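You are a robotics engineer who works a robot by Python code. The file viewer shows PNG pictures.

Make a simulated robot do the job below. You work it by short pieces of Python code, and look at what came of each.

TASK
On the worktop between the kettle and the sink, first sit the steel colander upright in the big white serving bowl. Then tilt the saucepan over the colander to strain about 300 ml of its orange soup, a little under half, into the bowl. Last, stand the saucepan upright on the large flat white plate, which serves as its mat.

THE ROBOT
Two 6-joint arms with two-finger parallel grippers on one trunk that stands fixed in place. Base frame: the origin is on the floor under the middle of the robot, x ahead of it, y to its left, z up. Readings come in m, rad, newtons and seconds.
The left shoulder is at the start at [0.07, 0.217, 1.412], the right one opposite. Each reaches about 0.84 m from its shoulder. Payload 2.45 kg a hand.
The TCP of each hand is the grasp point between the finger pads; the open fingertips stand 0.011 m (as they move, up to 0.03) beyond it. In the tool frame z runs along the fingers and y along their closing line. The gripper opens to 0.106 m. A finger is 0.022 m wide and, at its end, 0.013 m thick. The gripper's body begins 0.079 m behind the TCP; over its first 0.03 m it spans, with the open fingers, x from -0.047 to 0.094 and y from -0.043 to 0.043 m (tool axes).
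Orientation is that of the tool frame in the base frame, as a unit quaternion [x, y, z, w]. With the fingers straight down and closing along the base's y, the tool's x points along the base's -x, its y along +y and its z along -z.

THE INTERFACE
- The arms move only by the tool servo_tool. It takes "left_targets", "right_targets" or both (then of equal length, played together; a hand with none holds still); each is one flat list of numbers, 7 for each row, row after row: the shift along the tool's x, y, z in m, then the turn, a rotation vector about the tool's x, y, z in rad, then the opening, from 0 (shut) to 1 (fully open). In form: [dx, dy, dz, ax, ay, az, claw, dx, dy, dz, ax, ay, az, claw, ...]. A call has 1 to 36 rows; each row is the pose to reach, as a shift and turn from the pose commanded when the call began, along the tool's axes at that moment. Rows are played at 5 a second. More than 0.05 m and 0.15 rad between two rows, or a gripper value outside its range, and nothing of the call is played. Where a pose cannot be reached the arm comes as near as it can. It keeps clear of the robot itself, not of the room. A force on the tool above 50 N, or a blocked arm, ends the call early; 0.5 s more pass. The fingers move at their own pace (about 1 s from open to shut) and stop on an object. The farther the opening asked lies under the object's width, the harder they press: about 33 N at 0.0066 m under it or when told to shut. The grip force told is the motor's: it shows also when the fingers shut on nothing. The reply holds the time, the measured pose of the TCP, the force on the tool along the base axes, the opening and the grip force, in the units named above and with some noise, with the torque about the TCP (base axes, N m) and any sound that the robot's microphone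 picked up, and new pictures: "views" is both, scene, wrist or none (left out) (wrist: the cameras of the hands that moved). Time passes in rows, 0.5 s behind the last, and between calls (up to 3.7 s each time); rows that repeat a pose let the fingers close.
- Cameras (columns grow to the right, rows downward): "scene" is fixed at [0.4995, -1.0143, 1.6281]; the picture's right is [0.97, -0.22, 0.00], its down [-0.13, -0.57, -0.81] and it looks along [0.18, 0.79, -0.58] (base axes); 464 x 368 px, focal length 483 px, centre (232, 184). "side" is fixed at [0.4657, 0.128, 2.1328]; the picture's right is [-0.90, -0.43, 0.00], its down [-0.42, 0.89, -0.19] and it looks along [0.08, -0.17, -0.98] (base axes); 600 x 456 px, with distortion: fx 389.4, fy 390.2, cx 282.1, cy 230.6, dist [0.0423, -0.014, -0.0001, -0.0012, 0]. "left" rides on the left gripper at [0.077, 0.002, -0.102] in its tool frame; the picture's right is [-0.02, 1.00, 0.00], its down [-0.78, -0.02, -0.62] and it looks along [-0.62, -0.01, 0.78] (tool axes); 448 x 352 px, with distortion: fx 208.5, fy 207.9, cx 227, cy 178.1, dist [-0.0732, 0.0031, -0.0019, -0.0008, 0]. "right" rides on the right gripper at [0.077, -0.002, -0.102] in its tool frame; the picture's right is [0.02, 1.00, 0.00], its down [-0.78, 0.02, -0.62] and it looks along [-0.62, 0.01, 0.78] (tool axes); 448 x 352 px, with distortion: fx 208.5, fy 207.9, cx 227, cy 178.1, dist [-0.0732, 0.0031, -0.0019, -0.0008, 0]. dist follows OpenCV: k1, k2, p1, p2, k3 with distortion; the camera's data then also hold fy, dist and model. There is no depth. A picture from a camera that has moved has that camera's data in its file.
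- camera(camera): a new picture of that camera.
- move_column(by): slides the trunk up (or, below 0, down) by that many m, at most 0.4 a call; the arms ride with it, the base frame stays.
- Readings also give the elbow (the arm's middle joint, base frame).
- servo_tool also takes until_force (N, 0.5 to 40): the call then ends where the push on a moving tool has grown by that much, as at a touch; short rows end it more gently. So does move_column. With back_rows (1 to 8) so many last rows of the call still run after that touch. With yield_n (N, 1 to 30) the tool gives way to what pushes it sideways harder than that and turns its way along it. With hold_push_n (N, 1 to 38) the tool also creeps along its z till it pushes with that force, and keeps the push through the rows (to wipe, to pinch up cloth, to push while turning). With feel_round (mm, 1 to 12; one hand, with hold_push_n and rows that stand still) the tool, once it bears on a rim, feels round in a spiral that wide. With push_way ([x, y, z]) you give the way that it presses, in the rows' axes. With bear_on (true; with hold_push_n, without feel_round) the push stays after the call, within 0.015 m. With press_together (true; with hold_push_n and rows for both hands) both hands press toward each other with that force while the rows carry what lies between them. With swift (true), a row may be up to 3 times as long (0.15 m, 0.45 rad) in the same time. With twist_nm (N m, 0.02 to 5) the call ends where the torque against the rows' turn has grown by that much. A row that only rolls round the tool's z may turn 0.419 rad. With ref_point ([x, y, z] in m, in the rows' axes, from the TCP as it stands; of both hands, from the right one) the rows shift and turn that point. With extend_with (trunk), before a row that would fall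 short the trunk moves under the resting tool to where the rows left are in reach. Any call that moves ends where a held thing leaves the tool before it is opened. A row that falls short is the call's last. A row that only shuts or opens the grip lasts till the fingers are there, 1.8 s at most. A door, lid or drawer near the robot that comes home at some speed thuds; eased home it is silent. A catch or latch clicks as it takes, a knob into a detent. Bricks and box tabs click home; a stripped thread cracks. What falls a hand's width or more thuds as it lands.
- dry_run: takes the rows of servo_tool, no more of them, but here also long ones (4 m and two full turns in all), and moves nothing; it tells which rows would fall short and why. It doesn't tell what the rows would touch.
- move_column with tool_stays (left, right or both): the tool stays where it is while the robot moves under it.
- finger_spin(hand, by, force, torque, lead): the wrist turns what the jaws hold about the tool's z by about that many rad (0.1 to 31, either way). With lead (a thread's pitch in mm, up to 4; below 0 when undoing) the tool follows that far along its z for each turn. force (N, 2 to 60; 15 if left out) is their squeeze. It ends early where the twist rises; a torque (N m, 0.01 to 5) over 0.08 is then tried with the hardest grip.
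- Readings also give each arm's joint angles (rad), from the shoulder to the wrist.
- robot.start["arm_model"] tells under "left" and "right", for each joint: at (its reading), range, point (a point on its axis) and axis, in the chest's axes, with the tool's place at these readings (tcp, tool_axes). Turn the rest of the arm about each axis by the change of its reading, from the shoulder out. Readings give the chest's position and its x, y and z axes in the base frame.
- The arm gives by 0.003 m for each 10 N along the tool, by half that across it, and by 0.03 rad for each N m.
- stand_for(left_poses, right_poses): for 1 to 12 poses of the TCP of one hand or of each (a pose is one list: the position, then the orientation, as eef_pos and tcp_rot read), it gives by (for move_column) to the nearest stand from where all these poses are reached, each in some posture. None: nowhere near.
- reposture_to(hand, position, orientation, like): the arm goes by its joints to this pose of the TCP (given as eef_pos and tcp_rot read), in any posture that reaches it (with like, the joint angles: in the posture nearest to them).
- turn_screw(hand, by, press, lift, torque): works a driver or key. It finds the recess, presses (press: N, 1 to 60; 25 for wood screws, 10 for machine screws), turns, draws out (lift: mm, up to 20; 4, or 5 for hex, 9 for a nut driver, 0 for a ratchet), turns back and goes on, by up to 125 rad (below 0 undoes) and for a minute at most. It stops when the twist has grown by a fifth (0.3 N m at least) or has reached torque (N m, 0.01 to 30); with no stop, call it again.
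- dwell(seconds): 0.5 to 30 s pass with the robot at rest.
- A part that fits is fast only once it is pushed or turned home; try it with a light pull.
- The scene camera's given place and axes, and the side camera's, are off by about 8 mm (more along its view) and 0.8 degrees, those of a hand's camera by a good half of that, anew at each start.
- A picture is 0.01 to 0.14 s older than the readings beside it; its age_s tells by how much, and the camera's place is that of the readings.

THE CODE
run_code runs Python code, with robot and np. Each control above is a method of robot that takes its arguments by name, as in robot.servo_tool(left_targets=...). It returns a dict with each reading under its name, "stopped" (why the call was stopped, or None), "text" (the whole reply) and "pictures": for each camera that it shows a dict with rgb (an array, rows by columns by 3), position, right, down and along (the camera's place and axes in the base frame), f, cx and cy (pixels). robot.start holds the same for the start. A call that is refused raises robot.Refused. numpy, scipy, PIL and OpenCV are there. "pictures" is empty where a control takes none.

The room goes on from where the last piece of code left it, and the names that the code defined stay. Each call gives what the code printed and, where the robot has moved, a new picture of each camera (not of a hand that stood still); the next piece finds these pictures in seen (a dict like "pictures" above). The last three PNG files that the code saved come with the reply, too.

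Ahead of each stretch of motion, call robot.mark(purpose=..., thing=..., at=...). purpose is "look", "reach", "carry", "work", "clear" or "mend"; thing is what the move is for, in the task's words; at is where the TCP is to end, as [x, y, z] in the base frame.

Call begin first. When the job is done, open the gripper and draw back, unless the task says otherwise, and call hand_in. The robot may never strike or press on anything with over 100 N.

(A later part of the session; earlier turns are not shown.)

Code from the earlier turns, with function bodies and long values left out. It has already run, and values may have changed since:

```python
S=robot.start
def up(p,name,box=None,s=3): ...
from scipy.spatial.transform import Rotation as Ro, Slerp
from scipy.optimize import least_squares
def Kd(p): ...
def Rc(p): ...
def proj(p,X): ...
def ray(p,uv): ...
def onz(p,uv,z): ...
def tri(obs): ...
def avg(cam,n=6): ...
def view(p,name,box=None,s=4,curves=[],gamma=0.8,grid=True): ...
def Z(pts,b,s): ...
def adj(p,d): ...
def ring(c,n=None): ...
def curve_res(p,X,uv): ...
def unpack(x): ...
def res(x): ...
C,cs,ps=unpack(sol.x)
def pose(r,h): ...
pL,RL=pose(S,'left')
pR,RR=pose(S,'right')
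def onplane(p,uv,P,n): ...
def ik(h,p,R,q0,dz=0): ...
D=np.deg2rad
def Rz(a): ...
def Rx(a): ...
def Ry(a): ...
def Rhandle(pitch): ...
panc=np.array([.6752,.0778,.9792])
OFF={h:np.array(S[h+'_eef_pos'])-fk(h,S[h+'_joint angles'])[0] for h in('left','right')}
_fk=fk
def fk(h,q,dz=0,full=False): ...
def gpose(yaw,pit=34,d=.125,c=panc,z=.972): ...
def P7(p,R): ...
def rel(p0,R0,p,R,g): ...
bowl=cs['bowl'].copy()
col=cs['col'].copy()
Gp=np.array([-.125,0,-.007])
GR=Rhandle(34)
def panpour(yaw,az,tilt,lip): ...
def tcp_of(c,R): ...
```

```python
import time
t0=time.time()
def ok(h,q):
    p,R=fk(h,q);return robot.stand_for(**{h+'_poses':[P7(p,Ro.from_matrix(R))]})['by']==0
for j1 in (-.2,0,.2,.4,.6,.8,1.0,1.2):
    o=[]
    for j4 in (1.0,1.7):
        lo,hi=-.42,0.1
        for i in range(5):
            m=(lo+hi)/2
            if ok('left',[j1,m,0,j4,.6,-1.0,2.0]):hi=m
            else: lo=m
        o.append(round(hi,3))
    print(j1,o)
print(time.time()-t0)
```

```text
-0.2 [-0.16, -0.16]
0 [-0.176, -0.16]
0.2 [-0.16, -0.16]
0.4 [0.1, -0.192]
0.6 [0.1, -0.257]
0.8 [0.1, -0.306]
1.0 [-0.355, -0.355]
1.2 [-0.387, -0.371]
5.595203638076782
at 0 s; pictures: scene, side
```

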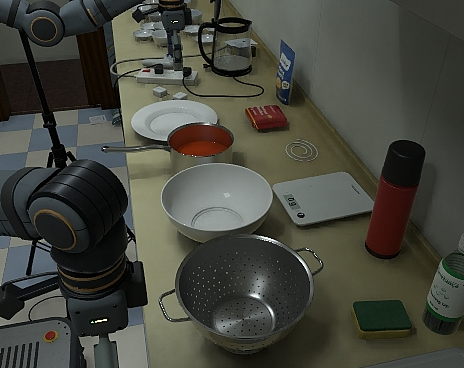

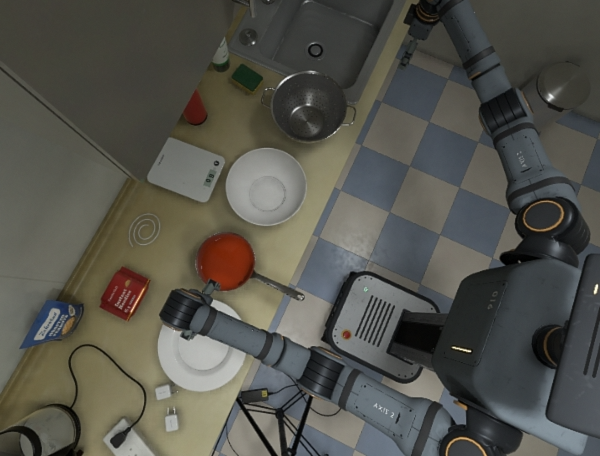

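```python
def j2lim(j1): return np.interp(j1,[.28,.4,.6,.8,1.,1.2],[-.16,-.192,-.257,-.306,-.355,-.37])
def marg(h,p,R,q,dz=0):
    q,e,m=ik(h,p,R,q,dz)
    return q,(min(m,q[1]-j2lim(q[0]),(q[3]-.45)*.5) if e<1e-3 else -9)
out=[]
for dz in (0,-.1):
 for yaw in (-60,-66,-72,-78,-84,-90):
  for psi in (-90,-75,-60,-45,45,60,75,90):
    az=yaw+psi;d=np.array([np.cos(D(az)),np.sin(D(az)),0])
    lip=np.array([bowl[0],bowl[1]+.025,1.085])-.02*d
    q=np.array([0.6,-.2,0,1.2,.9,-1.2,2.0]);o=[]
    for t,lz in((32,0),(42,-.005),(52,-.01)):
        p,R=tcp_of(*panpour(yaw,az,t,lip+[0,0,lz]));q,m=marg('left',p,R,q,dz);o.append(m)
    out.append((min(o),dz,yaw,psi,np.round(o,3),q.round(2)))
for o in sorted(out,key=lambda x:-x[0])[:30]:print(*o)
```

```text
0.13125570944770618 -0.1 -84 -90 [0.131 0.208 0.161] [ 0.8  -0.15  0.    1.13  0.84 -1.14  1.2 ]
0.1023114521908512 -0.1 -90 -60 [0.122 0.199 0.102] [ 0.95 -0.24  0.    1.26  0.33 -1.52  1.43]
0.09918808651558234 -0.1 -84 -75 [0.226 0.18  0.099] [ 0.8  -0.21  0.    1.34  0.5  -1.33  1.39]
0.09538865524696408 -0.1 -78 -90 [0.199 0.148 0.095] [ 0.69 -0.18  0.    1.32  0.71 -1.13  1.32]
0.09477911561708408 0 -78 -90 [0.182 0.144 0.095] [ 0.6  -0.16  0.    1.15  0.84 -0.96  1.1 ]
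0.07993504816598612 0 -84 -75 [0.148 0.161 0.08 ] [ 0.66 -0.19  0.    1.24  0.55 -1.15  1.25]
0.07459451552418808 0 -84 90 [0.123 0.171 0.075] [ 0.93 -0.11  0.    0.6   1.13 -1.83  2.43]
0.07384141345240325 0 -78 75 [0.089 0.08  0.074] [ 0.92 -0.14  0.    0.81  0.97 -1.93  2.64]
0.06782870925824747 -0.1 -84 90 [0.078 0.069 0.068] [ 0.94 -0.12  0.    0.89  1.21 -1.94  2.72]
0.061110872142362355 0 -90 -60 [0.061 0.177 0.065] [ 0.78 -0.24  0.    1.23  0.33 -1.34  1.32]
0.05647307237820359 -0.1 -78 90 [0.056 0.11  0.122] [ 0.8  -0.15  0.    1.13  1.2  -1.88  2.85]
0.048765406428401825 -0.1 -90 -45 [0.165 0.166 0.049] [ 1.06 -0.31  0.    1.21  0.1  -1.71  1.53]
0.04845182535360876 0 -78 90 [0.048 0.107 0.159] [ 0.74 -0.13  0.    0.93  1.13 -1.79  2.6 ]
0.029027929968677757 -0.1 -84 -60 [0.238 0.15  0.029] [ 0.86 -0.29  0.    1.41  0.2  -1.55  1.51]
0.02035964857174738 -0.1 -78 -75 [0.195 0.117 0.02 ] [ 0.71 -0.26  0.    1.49  0.36 -1.34  1.48]
0.015475755268677949 -0.1 -72 -90 [0.139 0.08  0.015] [ 0.59 -0.24  0.    1.48  0.56 -1.11  1.42]
0.014901992225640315 -0.1 -90 -75 [0.015 0.222 0.164] [ 0.9  -0.17  0.    1.15  0.62 -1.32  1.28]
0.01223593855489008 0 -72 -90 [0.133 0.076 0.012] [ 0.49 -0.21  0.    1.32  0.7  -0.92  1.22]
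0.007339478253119175 -0.1 -90 90 [0.037 0.027 0.007] [ 1.17 -0.11  0.    0.46  1.18 -1.96  2.49]
0.0020832675352144003 0 -72 75 [0.002 0.074 0.099] [ 0.77 -0.16  0.    1.07  0.96 -1.91  2.78]
0.0008661623827040943 0 -90 -45 [0.149 0.142 0.001] [ 0.85 -0.32  0.    1.24  0.06 -1.54  1.46]
0.0005287896406228898 0 -78 -75 [0.176 0.097 0.001] [ 0.56 -0.24  0.    1.4   0.42 -1.14  1.35]
-0.0036022564983158034 -0.1 -72 75 [ 0.013 -0.003 -0.004] [ 0.89 -0.17  0.    1.18  1.05 -2.01  3.  ]
-0.009290976910645676 0 -84 -60 [ 0.216  0.115 -0.009] [ 0.68 -0.29  0.    1.38  0.21 -1.36  1.42]
-0.013730799075167943 -0.1 -84 -45 [ 0.226  0.123 -0.014] [ 0.98 -0.36  0.    1.34 -0.02 -1.75  1.6 ]
-0.02438976477482102 0 -72 60 [ 0.035 -0.018 -0.024] [ 0.95 -0.18  0.    0.92  0.78 -2.03  2.75]
-0.02728439942232841 0 -78 60 [ 0.016 -0.027  0.007] [ 1.13 -0.16  0.    0.6   0.76 -2.    2.57]
-0.035380414844202956 -0.1 -78 75 [-0.011 -0.033 -0.035] [ 1.02 -0.14  0.    0.95  1.06 -2.04  2.86]
-0.03814658448307276 -0.1 -72 90 [-0.038  0.035  0.048] [ 0.69 -0.18  0.    1.33  1.14 -1.83  2.95]
-0.042529490953564814 0 -72 90 [-0.043  0.028  0.093] [ 0.6  -0.16  0.    1.15  1.1  -1.73  2.71]
at 0 s; pictures: none, as the robot has not moved
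```

```python
sil=[('scene',Z([(330,715),(380,785),(440,840),(520,880),(600,905),(690,912),(800,900),(900,855),(980,795),(1050,730)],(145,220),7)),('right',Z([(135,520),(150,430),(190,350),(240,285)],(255,135),7))]
for z in np.arange(1.01,.89,-.01):
    print(round(z,3),[round(np.linalg.norm(onz(C[c],uv,z)[:,:2]-col[:2],axis=1).min(),4) for c,uv in sil])
print('foot',np.linalg.norm(onz(C['scene'],Z([(560,905),(620,932),(700,942),(780,930),(840,895)],(145,220),7),.889)[:,:2]-col[:2],axis=1),np.linalg.norm(onz(C['right'],Z([(250,255),(300,205),(370,175)],(255,135),7),.889)[:,:2]-col[:2],axis=1))
H=onz(C['scene'],Z([(208,492),(110,545),(175,700),(315,692),(1050,218),(1180,382)],(145,220),7),1.005)
print(H,np.degrees(np.arctan2(H[:,1]-col[1],H[:,0]-col[0])))
print('inner rim',np.linalg.norm(onz(C['scene'],Z([(238,450),(1155,470),(700,815)],(145,220),7),1.011)[:,:2]-col[:2],axis=1))
print('wall',onz(C['left'],[(230,252)],.92),onplane(C['scene'],[(390,0),(463,40)],np.array([1.09,0,0]),np.array([1.,0,0])),onz(C['side'],[(143,181),(232,25)],1.42))
def colgrip(gam,tilt,c=col):
    u=np.array([np.cos(D(gam)),np.sin(D(gam)),0])
    zt=-np.sin(D(tilt))*u+np.array([0,0,-np.cos(D(tilt))]);yt=np.cos(D(tilt))*u+np.array([0,0,-np.sin(D(tilt))])
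    R=Ro.from_matrix(np.c_[np.cross(yt,zt),yt,zt])
    return c[:3]+u*(c[3]-.0045)-zt*.007,R
for g in (150,160):
    p,R=colgrip(g,26);print(p,marg('right',p,R,S['right_joint angles']))
for g in (160,170,180,190):
    p,R=colgrip(g,26,np.r_[bowl[:2],1.022,col[3]]);print(g,p,marg('right',p,R,S['right_joint angles']),marg('right',p+[0,0,.12],R,S['right_joint angles']))
```

```text
1.01 [np.float64(0.1197), np.float64(0.1229)]
1.0 [np.float64(0.115), np.float64(0.1171)]
0.99 [np.float64(0.1107), np.float64(0.1122)]
0.98 [np.float64(0.1069), np.float64(0.1081)]
0.97 [np.float64(0.1025), np.float64(0.1051)]
0.96 [np.float64(0.0978), np.float64(0.1031)]
0.95 [np.float64(0.0935), np.float64(0.0996)]
0.94 [np.float64(0.0882), np.float64(0.094)]
0.93 [np.float64(0.0822), np.float64(0.0879)]
0.92 [np.float64(0.0753), np.float64(0.0809)]
0.91 [np.float64(0.0683), np.float64(0.0742)]
0.9 [np.float64(0.0613), np.float64(0.0678)]
foot [0.0616 0.0622 0.0624 0.063  0.0617] [0.0643 0.0649 0.0624]
[[ 0.5352 -0.4513  1.005 ]
 [ 0.5101 -0.4625  1.005 ]
 [ 0.5195 -0.5114  1.005 ]
 [ 0.551  -0.5165  1.005 ]
 [ 0.7666 -0.4076  1.005 ]
 [ 0.779  -0.4711  1.005 ]] [ 174.7323 -179.9526 -160.0836 -152.4693   26.1244   -4.0239]
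inner rim [0.1123 0.1125 0.1142]
wall [[1.0926 0.2133 0.92  ]] [[ 1.09   -0.0334  1.3388]
 [ 1.09   -0.297   1.3408]] [[ 0.8044  0.0277  1.42  ]
 [ 0.8018 -0.341   1.42  ]]
[ 0.5525 -0.4033  1.0175] (array([ 0.1854,  0.4774,  0.    ,  1.6567,  0.2479, -1.445 , -1.0231]), np.float64(0.5621685210257079))
[ 0.5438 -0.422   1.0175] (array([ 0.1242,  0.616 ,  0.    ,  1.666 ,  0.4474, -1.3544, -1.1644]), np.float64(0.6080073686182119))
160 [ 0.554  -0.1391  1.0283] (array([ 0.1747, -0.4189,  0.    ,  1.7344, -0.558 , -1.4568, -1.3048]), np.float64(-0.25893678669901365)) (array([ 0.3478, -0.5204,  0.    ,  1.8903, -0.6801, -1.7398, -1.4419]), np.float64(-0.34226549555558516))
170 [ 0.5486 -0.159   1.0283] (array([ 0.1464, -0.3066,  0.    ,  1.8074, -0.3693, -1.4903, -1.4788]), np.float64(-0.1465530636146112)) (array([ 0.3332, -0.3855,  0.    ,  1.9644, -0.4732, -1.8087, -1.5818]), np.float64(-0.2112917130880905))
180 [ 0.5468 -0.1795  1.0283] (array([ 0.1405, -0.1619,  0.    ,  1.8421, -0.154 , -1.5254, -1.6142]), np.float64(-0.001937319188146075)) (array([ 0.3361, -0.2044,  0.    ,  1.9998, -0.2127, -1.873 , -1.6595]), np.float64(-0.029472567364047214))
190 [ 0.5486 -0.2     1.0283] (array([ 0.1527, -0.0067,  0.    ,  1.837 ,  0.0699, -1.5421, -1.732 ]), np.float64(0.15329353133537157)) (array([ 0.3493, -0.0084,  0.    ,  1.9946,  0.0716, -1.8954, -1.7061]), np.float64(0.11177204857363354))
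at 0 s; pictures: none, as the robot has not moved
```

```python
from scipy.interpolate import CubicSpline
CMD={'left':[pL,RL,1.0],'right':[pR,RR,1.0]}
LAST={}
def show(r,h):
    print('t',r['t'],'stop',r['stopped'],*[f"{k} {np.array(r[h+'_'+k])}" for k in('eef_pos','ft_force','torque','width','grip_force','joint angles')],'chest z',r['chest position'][2])
    for l in r['text'].split('\n'):
        if not l.startswith(('left_','right_','t:','chest','trunk')): print('  >',l)
def rows_of(h,path):
    p0,R0,_=CMD[h];return sum([rel(p0,R0,p,R,float(np.clip(g,0,1))) for p,R,g in path],[])
def dry(h,path):
    pp=[CMD[h]]+list(path)
    print('n',len(path),'max step',max(np.linalg.norm(a[0]-b[0]) for a,b in zip(pp,pp[1:])).round(4),round(max((a[1].inv()*b[1]).magnitude() for a,b in zip(pp,pp[1:])),3))
    t=robot.dry_run(**{h+'_targets':rows_of(h,path)})['text'];print(t);return 'short' not in t
def play(h,path,**kw):
    r=robot.servo_tool(**{h+'_targets':rows_of(h,path)},**kw)
    if r['stopped']: CMD[h]=[*pose(r,h),path[-1][2]]
    else: CMD[h]=list(path[-1])
    LAST['r']=r;show(r,h)
    p,R=pose(r,h);print('  err',p-CMD[h][0],(R*CMD[h][1].inv()).as_rotvec())
    return r
def ease(s): return .5-.5*np.cos(np.pi*s)
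def bez(P,s):
    P=[np.array(p,float) for p in P]
    while len(P)>1:P=[a*(1-s)+b*s for a,b in zip(P,P[1:])]
    return P[0]
def seg(a,b,n,via=[],e=ease):
    rv=(a[1].inv()*b[1]).as_rotvec()
    return [(bez([a[0]]+via+[b[0]],s),a[1]*Ro.from_rotvec(rv*s),a[2]+(b[2]-a[2])*s) for s in e(np.arange(1,n+1)/n)]
cp,cR=colgrip(157,26)
pre=cp-cR.apply([0,0,.06])
path=seg(CMD['right'],(pre,cR,.5),16,via=[pre-cR.apply([0,0,.07])])
if dry('right',path):
    robot.mark(purpose='reach',thing='steel colander',at=cp.tolist())
    r=play('right',path)
    W=avg('right',3);view(W,'a.png',None,3,[(ring(col,200),'lime'),(cp,'red')])
```

```text
n 16 max step 0.0354 0.121
every row is in reach
t 4.4 stop None eef_pos [ 0.5198 -0.4046  1.0722] ft_force [-0.1  0.2  0.4] torque [0.01 0.01 0.  ] width 0.0533 grip_force 0.0 joint angles [ 0.087  0.716  0.     1.88   0.503 -1.51  -0.99 ] chest z 1.4116
  > right joints allow a turn about the tool's z of: [4.014, -1.92]
  err [-0.0021  0.0013  0.0007] [-0.0015  0.0013 -0.0023]
at 4 s; pictures: scene, right, side, a.png
```

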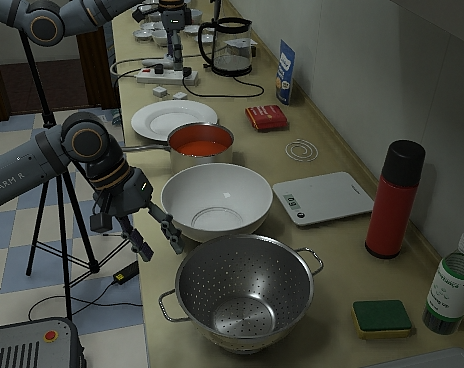

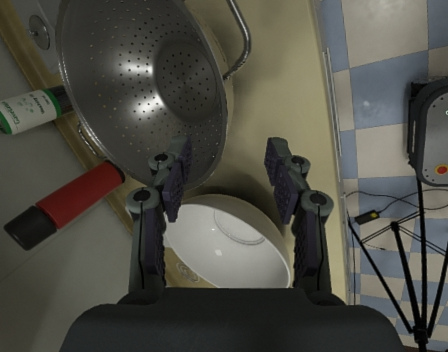

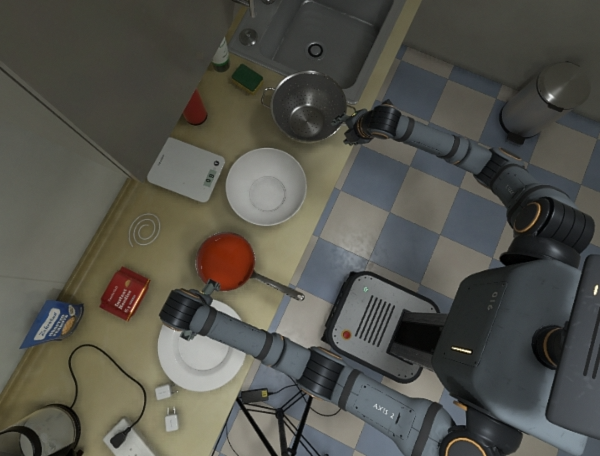

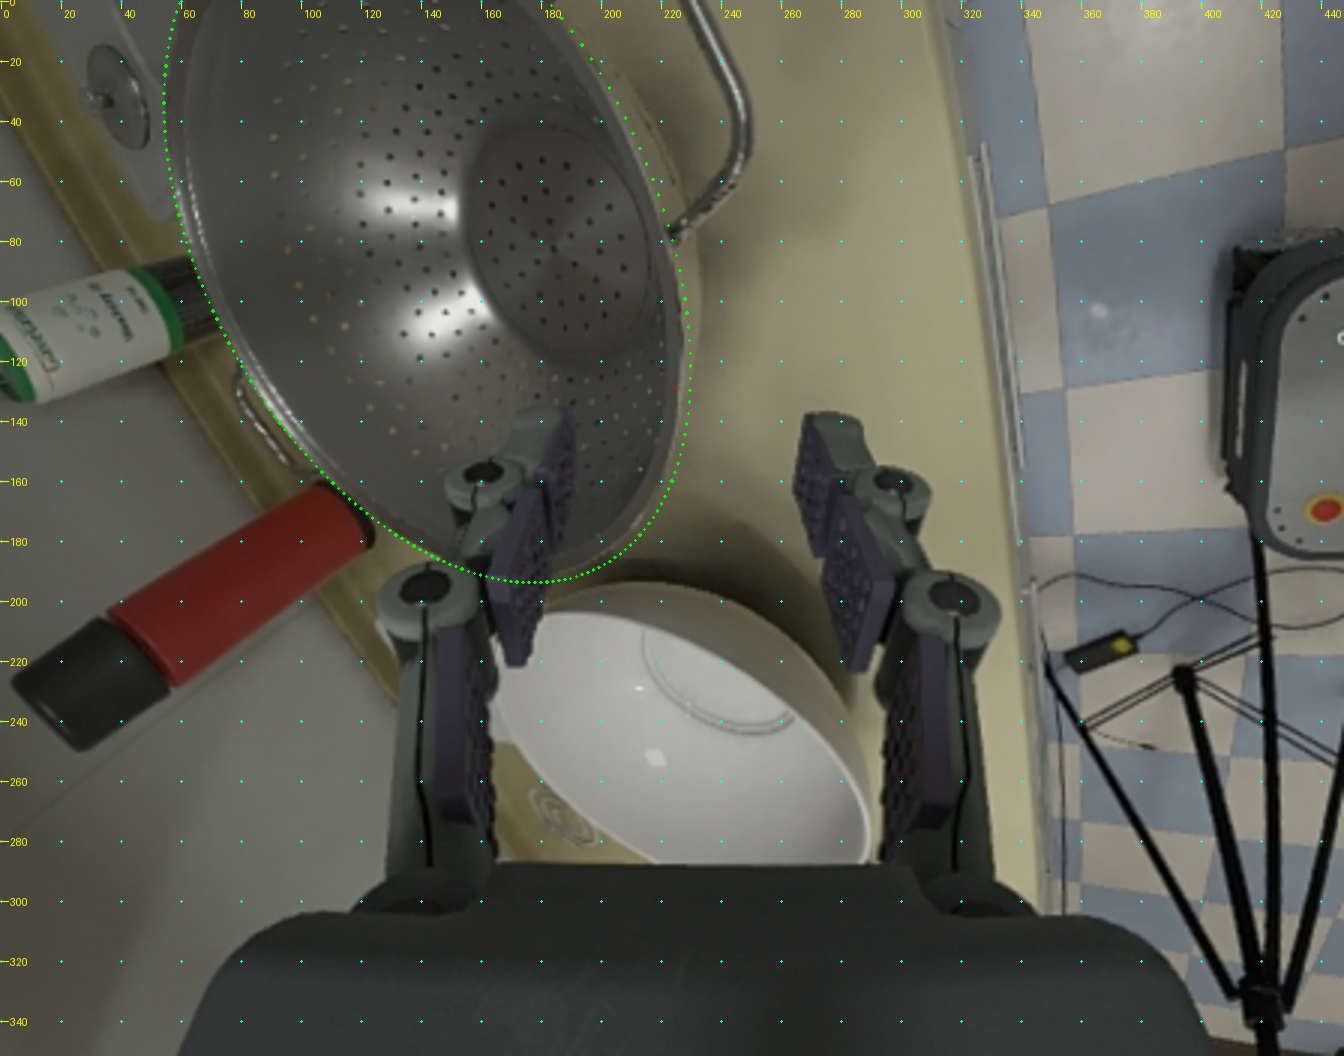

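```python
W1=W
cp=cp+cR.apply([0,0.0005,0])
path=seg(CMD['right'],(cp,cR,.3),7)+[(cp,cR,0)]*2
r=play('right',path)
view(avg('right',2),'a.png',(120,40,340,260),5)
```

```text
t 8.0 stop None eef_pos [ 0.5428 -0.4148  1.0184] ft_force [-0.2 -0.1  0.2] torque [ 0.15  0.41 -0.01] width 0.0066 grip_force 32.8 joint angles [ 0.136  0.578  0.     1.677  0.391 -1.398 -1.115] chest z 1.4108
  > right joints allow a turn about the tool's z of: [4.014, -1.745]
  err [-0.0029  0.0012  0.0011] [-0.0003  0.0143 -0.0027]
at 8 s; pictures: scene, right, side, a.png
```

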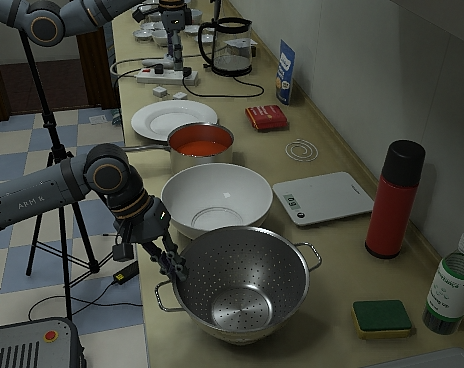

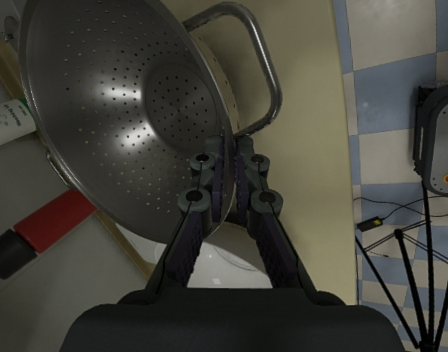

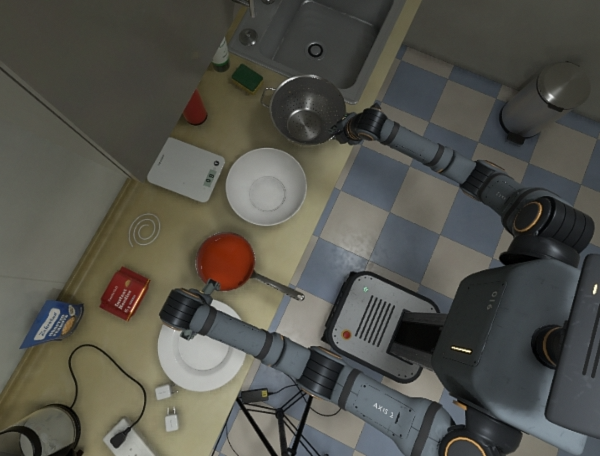

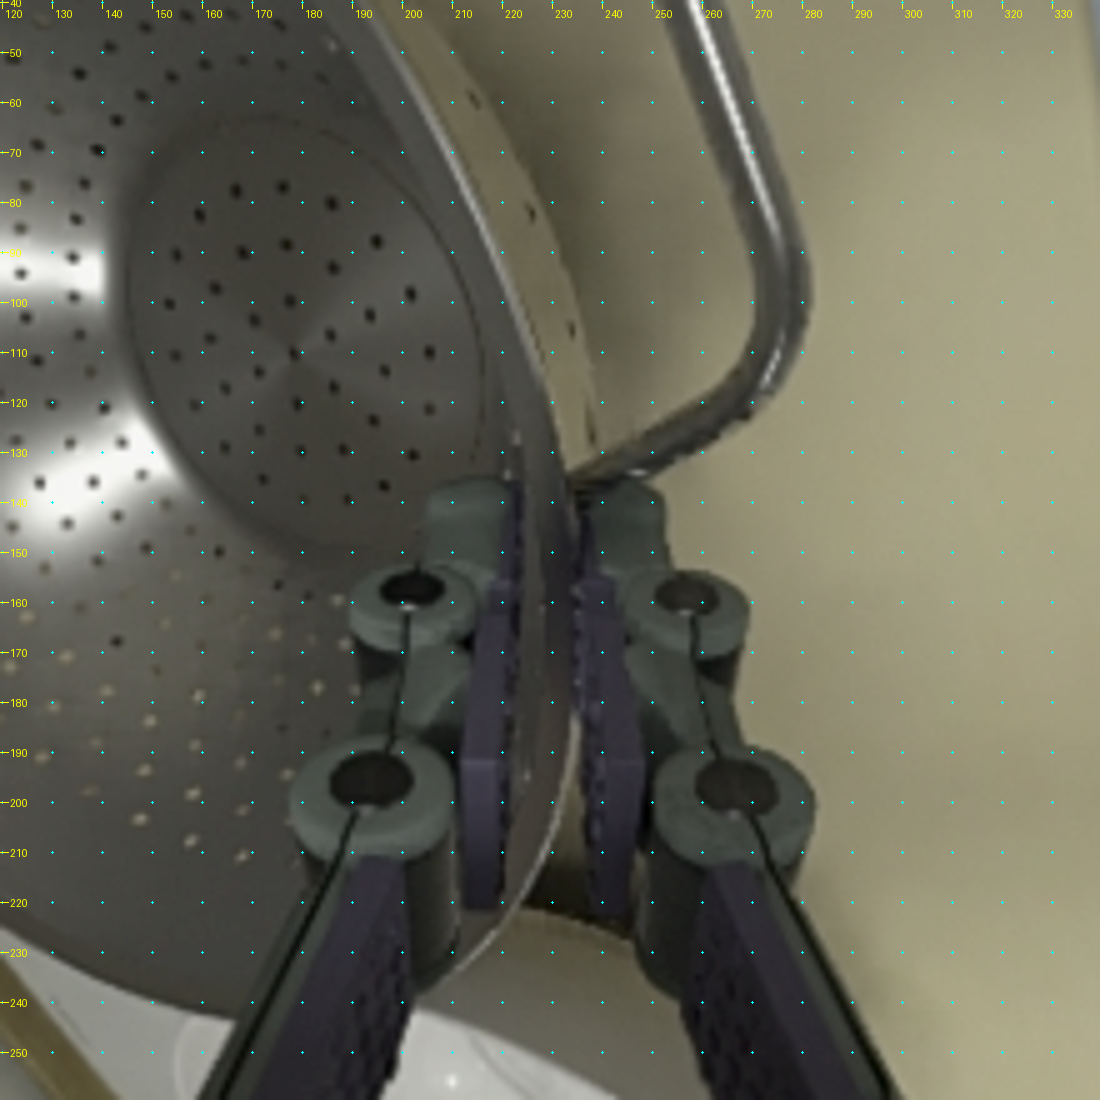

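```python
def fixed(c,n=3):
    p=dict(C[c]);p['rgb']=avg(c,n)['rgb'];return p
sc=fixed('scene');W2=avg('right',3)
view(sc,'a.png',(145,215,340,368),7);view(W2,'b.png',(0,0,300,260),4)
```

```text
at 8 s; pictures: a.png, b.png
```

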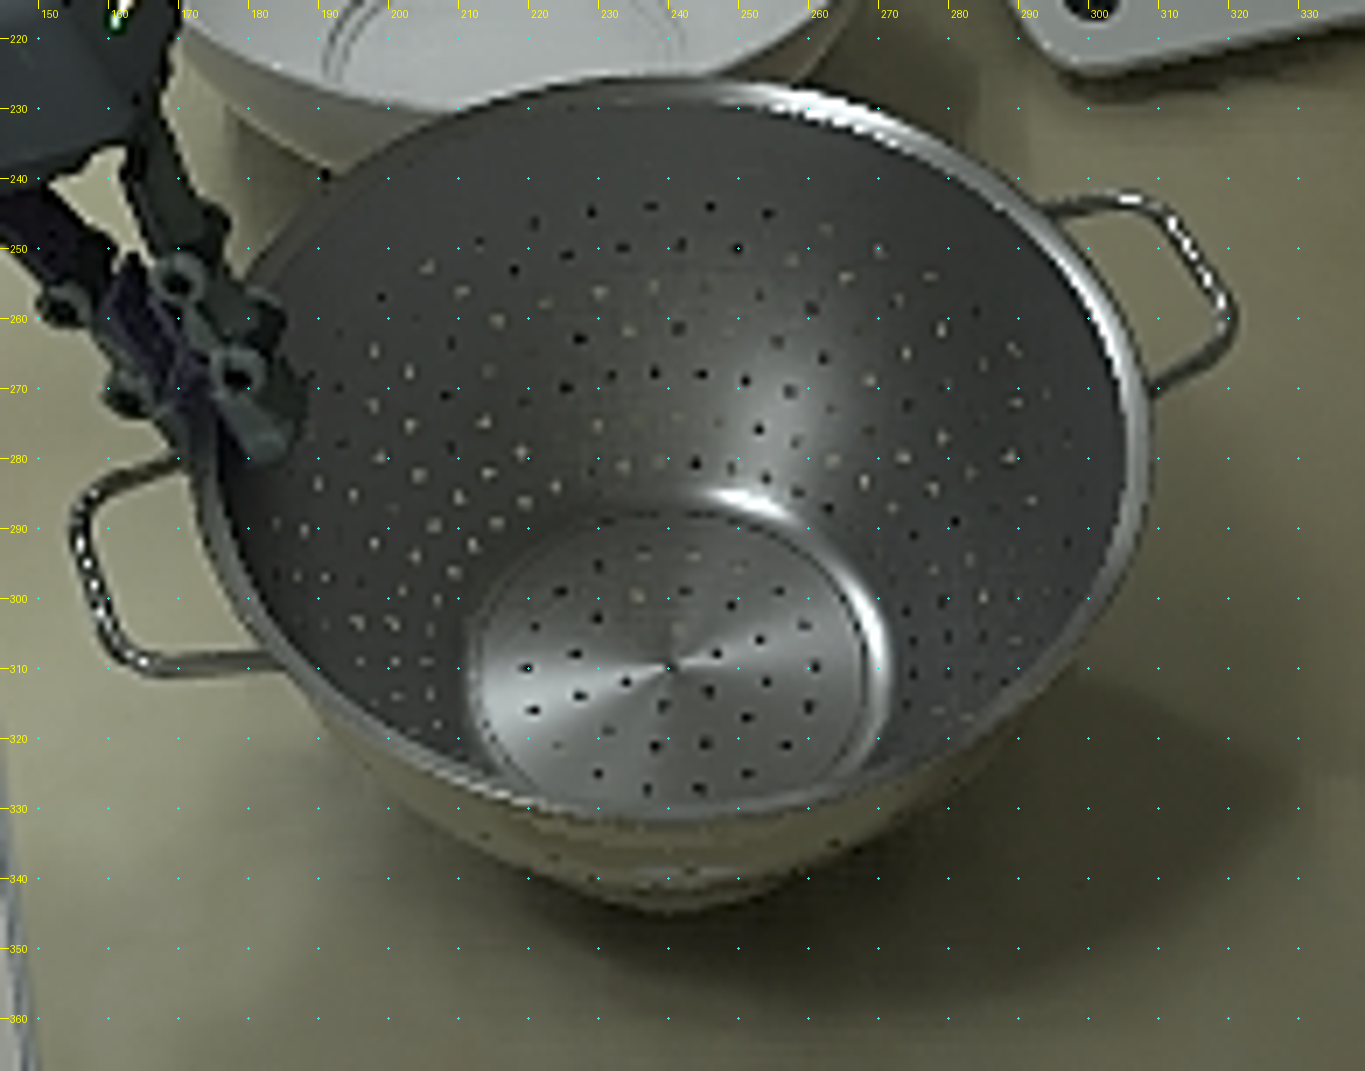

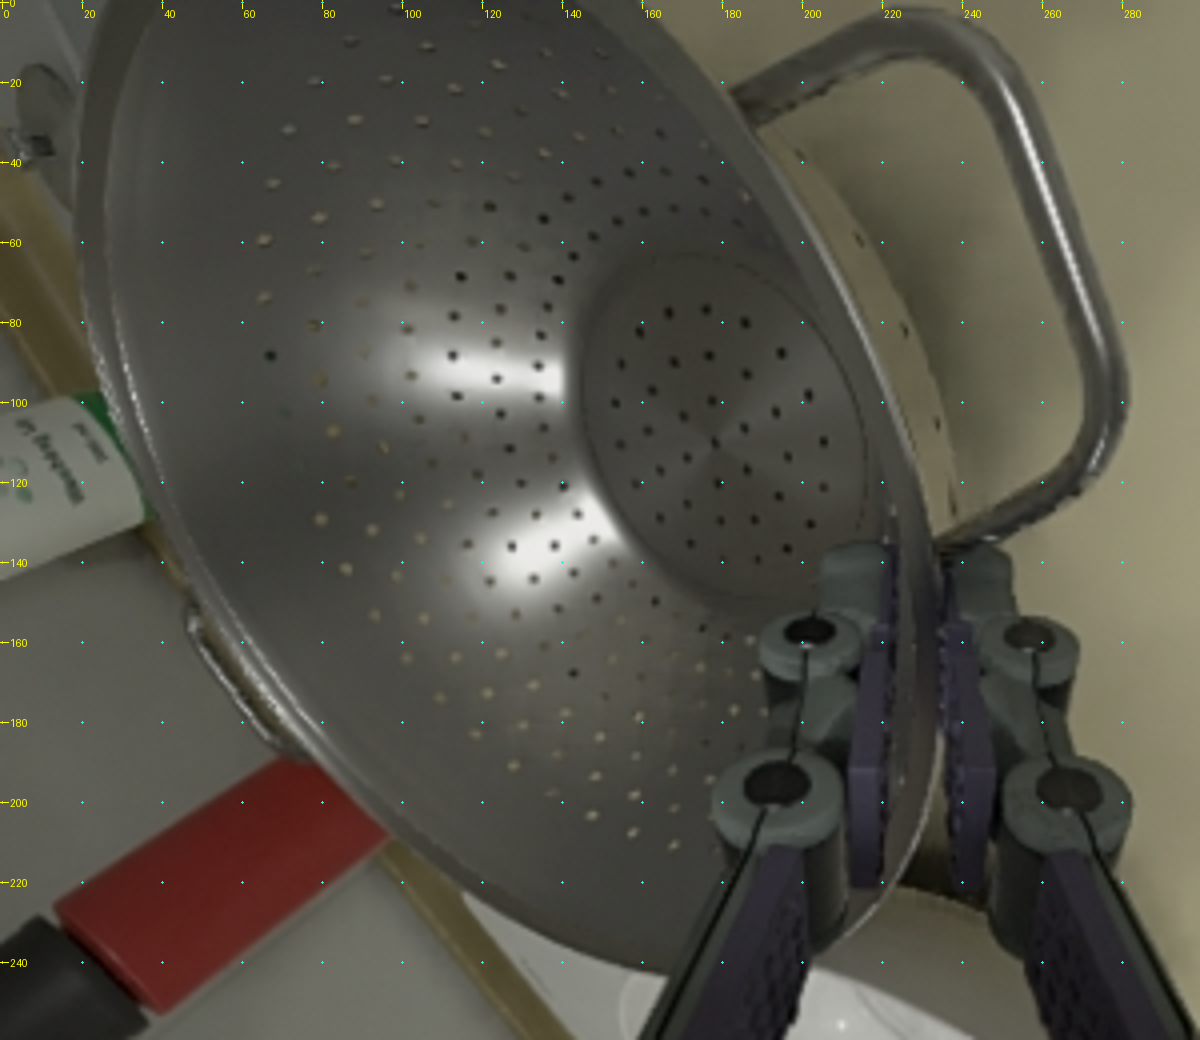

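```python
def ring3(c,R,r,z=0,n=361):
    t=np.linspace(0,2*np.pi,n);return c+R.apply(np.c_[r*np.cos(t),r*np.sin(t),z+0*t])
def fitring(obs,r,c0,R0=Ro.identity(),extra=[]):
    def f(x):
        R=R0*Ro.from_rotvec([x[3],x[4],0]);o=[curve_res(p,ring3(x[:3],R,r),uv) for p,uv in obs]
        for p,loc,uv in extra:o.append(2*(proj(p,x[:3]+R.apply(loc))-uv)[0])
        return np.concatenate(o)
    s=least_squares(f,np.r_[c0,0,0],x_scale=.01,loss='soft_l1');R=R0*Ro.from_rotvec([s.x[3],s.x[4],0])
    print('c',s.x[:3],'n',R.apply([0,0,1]),'rms',np.sqrt(np.mean(s.fun**2)));return s.x[:3],R
o1=(sc,Z([(192,480),(245,275),(340,180),(460,115),(640,74),(790,85),(920,127),(1035,200),(1120,305),(1153,450),(1130,560),(1060,665),(950,760),(820,812),(670,828),(520,810),(400,760),(300,682),(225,580)],(145,215),7))
o2=(W2,Z([(97,5),(76,130),(75,240),(98,390),(150,520),(240,680),(350,800),(470,898),(570,950),(660,975),(840,935),(900,868),(937,750),(932,530),(890,380),(820,230),(735,100),(655,5)],(0,0),4))
ex=[(sc,[0,0,-.103],Z((670,666),(145,215),7)),(W2,[0,0,-.103],Z((715,443),(0,0),4))]
fitring([o1],col[3],col[:3],extra=ex[:1]);fitring([o2],col[3],col[:3],extra=ex[1:])
cc,cRr=fitring([o1,o2],col[3],col[:3],extra=ex)
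```

```text
c [ 0.6523 -0.4479  1.0143] n [-0.0246 -0.0462  0.9986] rms 0.4759631330694877
c [ 0.6527 -0.4522  1.0131] n [-0.0425 -0.0569  0.9975] rms 0.8831984307794027
c [ 0.6512 -0.4503  1.0145] n [-0.035  -0.0488  0.9982] rms 1.3133739305495573
at 8 s; pictures: none, as the robot has not moved
```

```python
pm,Rm=pose(LAST['r'],'right')
held=(cRr.inv().apply(pm-cc),cRr.inv()*Rm)   # TCP in colander frame
def via_obj(held,a,b,n,via=[],g=0,e=ease):
    return [(c+R.apply(held[0]),R*held[1],g) for c,R,_ in seg((a[0],a[1],0),(b[0],b[1],0),n,via,e)]
def obj_of(held,p,R):
    Rob=R*held[1].inv();return p-Rob.apply(held[0]),Rob
a=obj_of(held,*CMD['right'][:2])
b=(np.array([.657,-.385,1.15]),Rz(12))
path=via_obj(held,a,b,11,[a[0]+[0,0,.115]])
fin=np.r_[bowl[:2],1.022]+Rz(31).apply(held[0])
if dry('right',path):
    robot.mark(purpose='carry',thing='steel colander',at=fin.tolist())
    r=play('right',path)
    c_,R_=obj_of(held,*pose(r,'right'));cur=[(ring3(c_,R_,col[3],0,150),'lime'),(c_+R_.apply([0,0,-.103]),'red')]
    W3=avg('right',2);sc=fixed('scene',2)
    view(W3,'a.png',(0,0,300,260),4,cur);view(sc,'b.png',(140,120,335,280),7,cur)
```

```text
n 11 max step 0.0228 0.031
every row is in reach
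t 11.2 stop None eef_pos [ 0.5413 -0.3706  1.1583] ft_force [-0.5  0.3 -3.9] torque [ 0.01  0.44 -0.01] width 0.0066 grip_force 33.2 joint angles [ 0.33   0.613  0.     1.923  0.487 -1.801 -1.248] chest z 1.4108
  > right joints allow a turn about the tool's z of: [4.189, -1.745]
  err [-0.0024  0.0019  0.0024] [-0.0011  0.0003  0.0015]
at 11 s; pictures: scene, right, side, a.png, b.png
```

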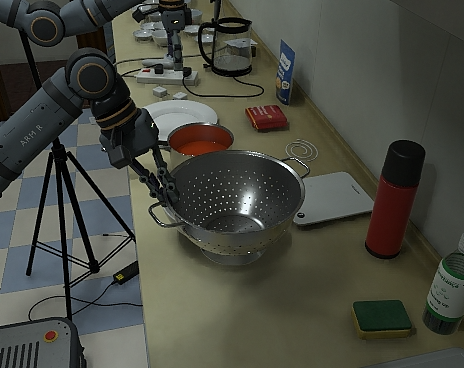

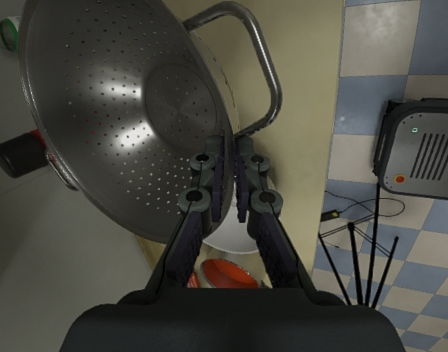

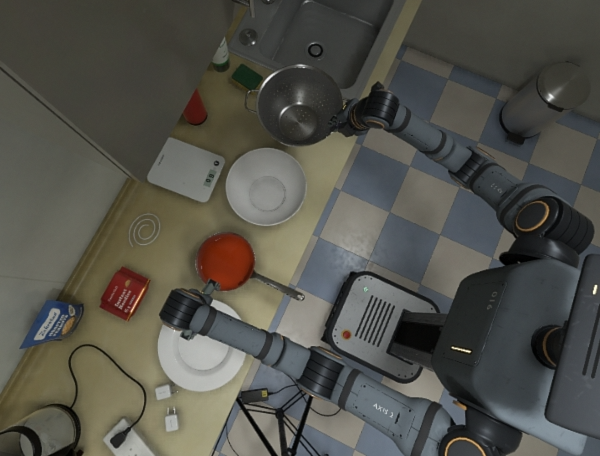

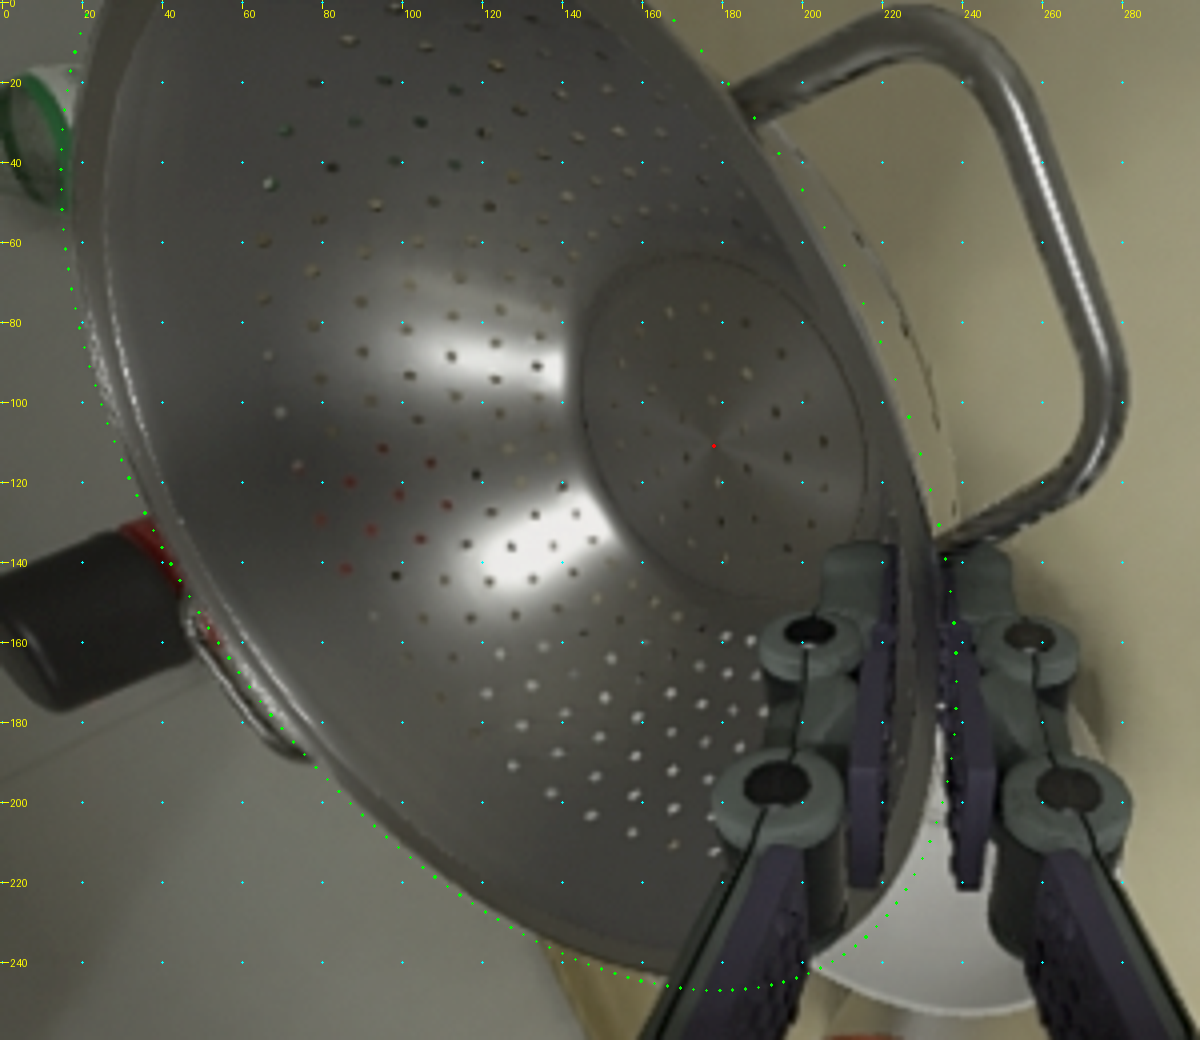

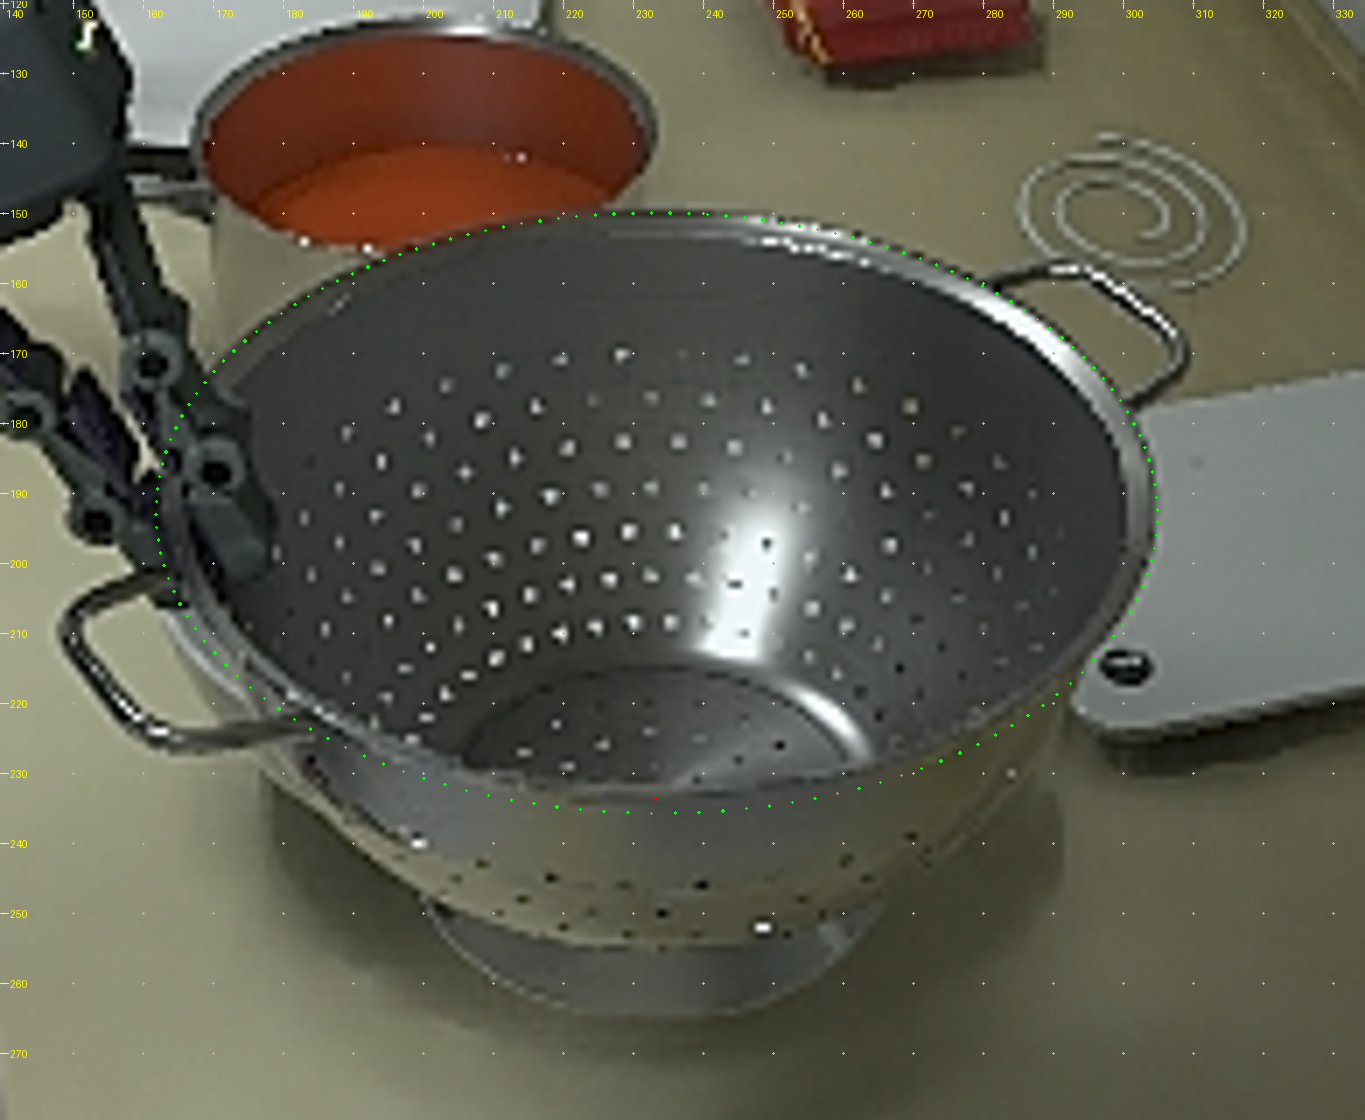

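```python
a=obj_of(held,*CMD['right'][:2])
tgt=np.array([bowl[0]+.002,bowl[1]-.0025,1.040])
path=via_obj(held,a,(tgt,Rz(29)),16,[np.r_[tgt[0],-.25,1.155],np.r_[tgt[:2],1.16],np.r_[tgt[:2],1.13]])
for p,R,g in path:
    c_,_=obj_of(held,p,R);print((np.linalg.norm(c_[:2]-bowl[:2])).round(3),(c_[2]-.122).round(3),end=' | ')
if dry('right',path):
    r=play('right',path)
    if not r['stopped']:
        p,R,g=CMD['right']
        r=play('right',[(p-[0,0,.003*i],R,0) for i in range(1,12)],until_force=2.5)
    sc=fixed('scene',2);sd=fixed('side',2)
    c_,R_=obj_of(held,*pose(r,'right'));print(c_,R_.apply([0,0,1]));cur=[(ring3(c_,R_,col[3],0,90),'lime'),(ring(bowl,90),'red')]
    view(sc,'a.png',(125,120,320,280),7,cur);view(sd,'b.png',(205,125,345,245),7,cur)
```

```text
0.2 1.028 | 0.186 1.029 | 0.163 1.03 | 0.135 1.03 | 0.105 1.031 | 0.077 1.03 | 0.052 1.027 | 0.032 1.021 | 0.018 1.011 | 0.01 0.998 | 0.006 0.981 | 0.004 0.963 | 0.003 0.946 | 0.003 0.931 | 0.003 0.921 | 0.003 0.918 | n 16 max step 0.0273 0.029
every row is in reach
t 15.5 stop None eef_pos [ 0.5539 -0.2001  1.0475] ft_force [ 0.6 -0.6 -3.9] torque [-0.05  0.44  0.02] width 0.0066 grip_force 33.2 joint angles [ 0.194 -0.08   0.     1.845 -0.093 -1.599 -1.714] chest z 1.4124
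  > right joints allow a turn about the tool's z of: [4.712, -1.222]
  err [-0.0011  0.0031  0.0016] [ 0.0001 -0.0015  0.0008]
t 17.5 stop stopped in row 7 (right hand): the force on the tool changed by as much as was asked; the commanded pose now lies on the row's line, as far along as the tool got eef_pos [ 0.5539 -0.2026  1.0318] ft_force [-0.2  0.5 -3. ] torque [-0.04  0.38 -0.02] width 0.0066 grip_force 32.7 joint angles [ 0.175 -0.072  0.     1.822 -0.086 -1.553 -1.712] chest z 1.4124
  > right joints allow a turn about the tool's z of: [4.712, -1.222]
  > stopped in row 7 (right hand): the force on the tool changed by as much as was asked; the commanded pose now lies on the row's line, as far along as the tool got
  err [0. 0. 0.] [0. 0. 0.]
[ 0.6659 -0.1812  1.0262] [-0.0032  0.0015  1.    ]
at 17 s; pictures: scene, right, side, a.png, b.png
```

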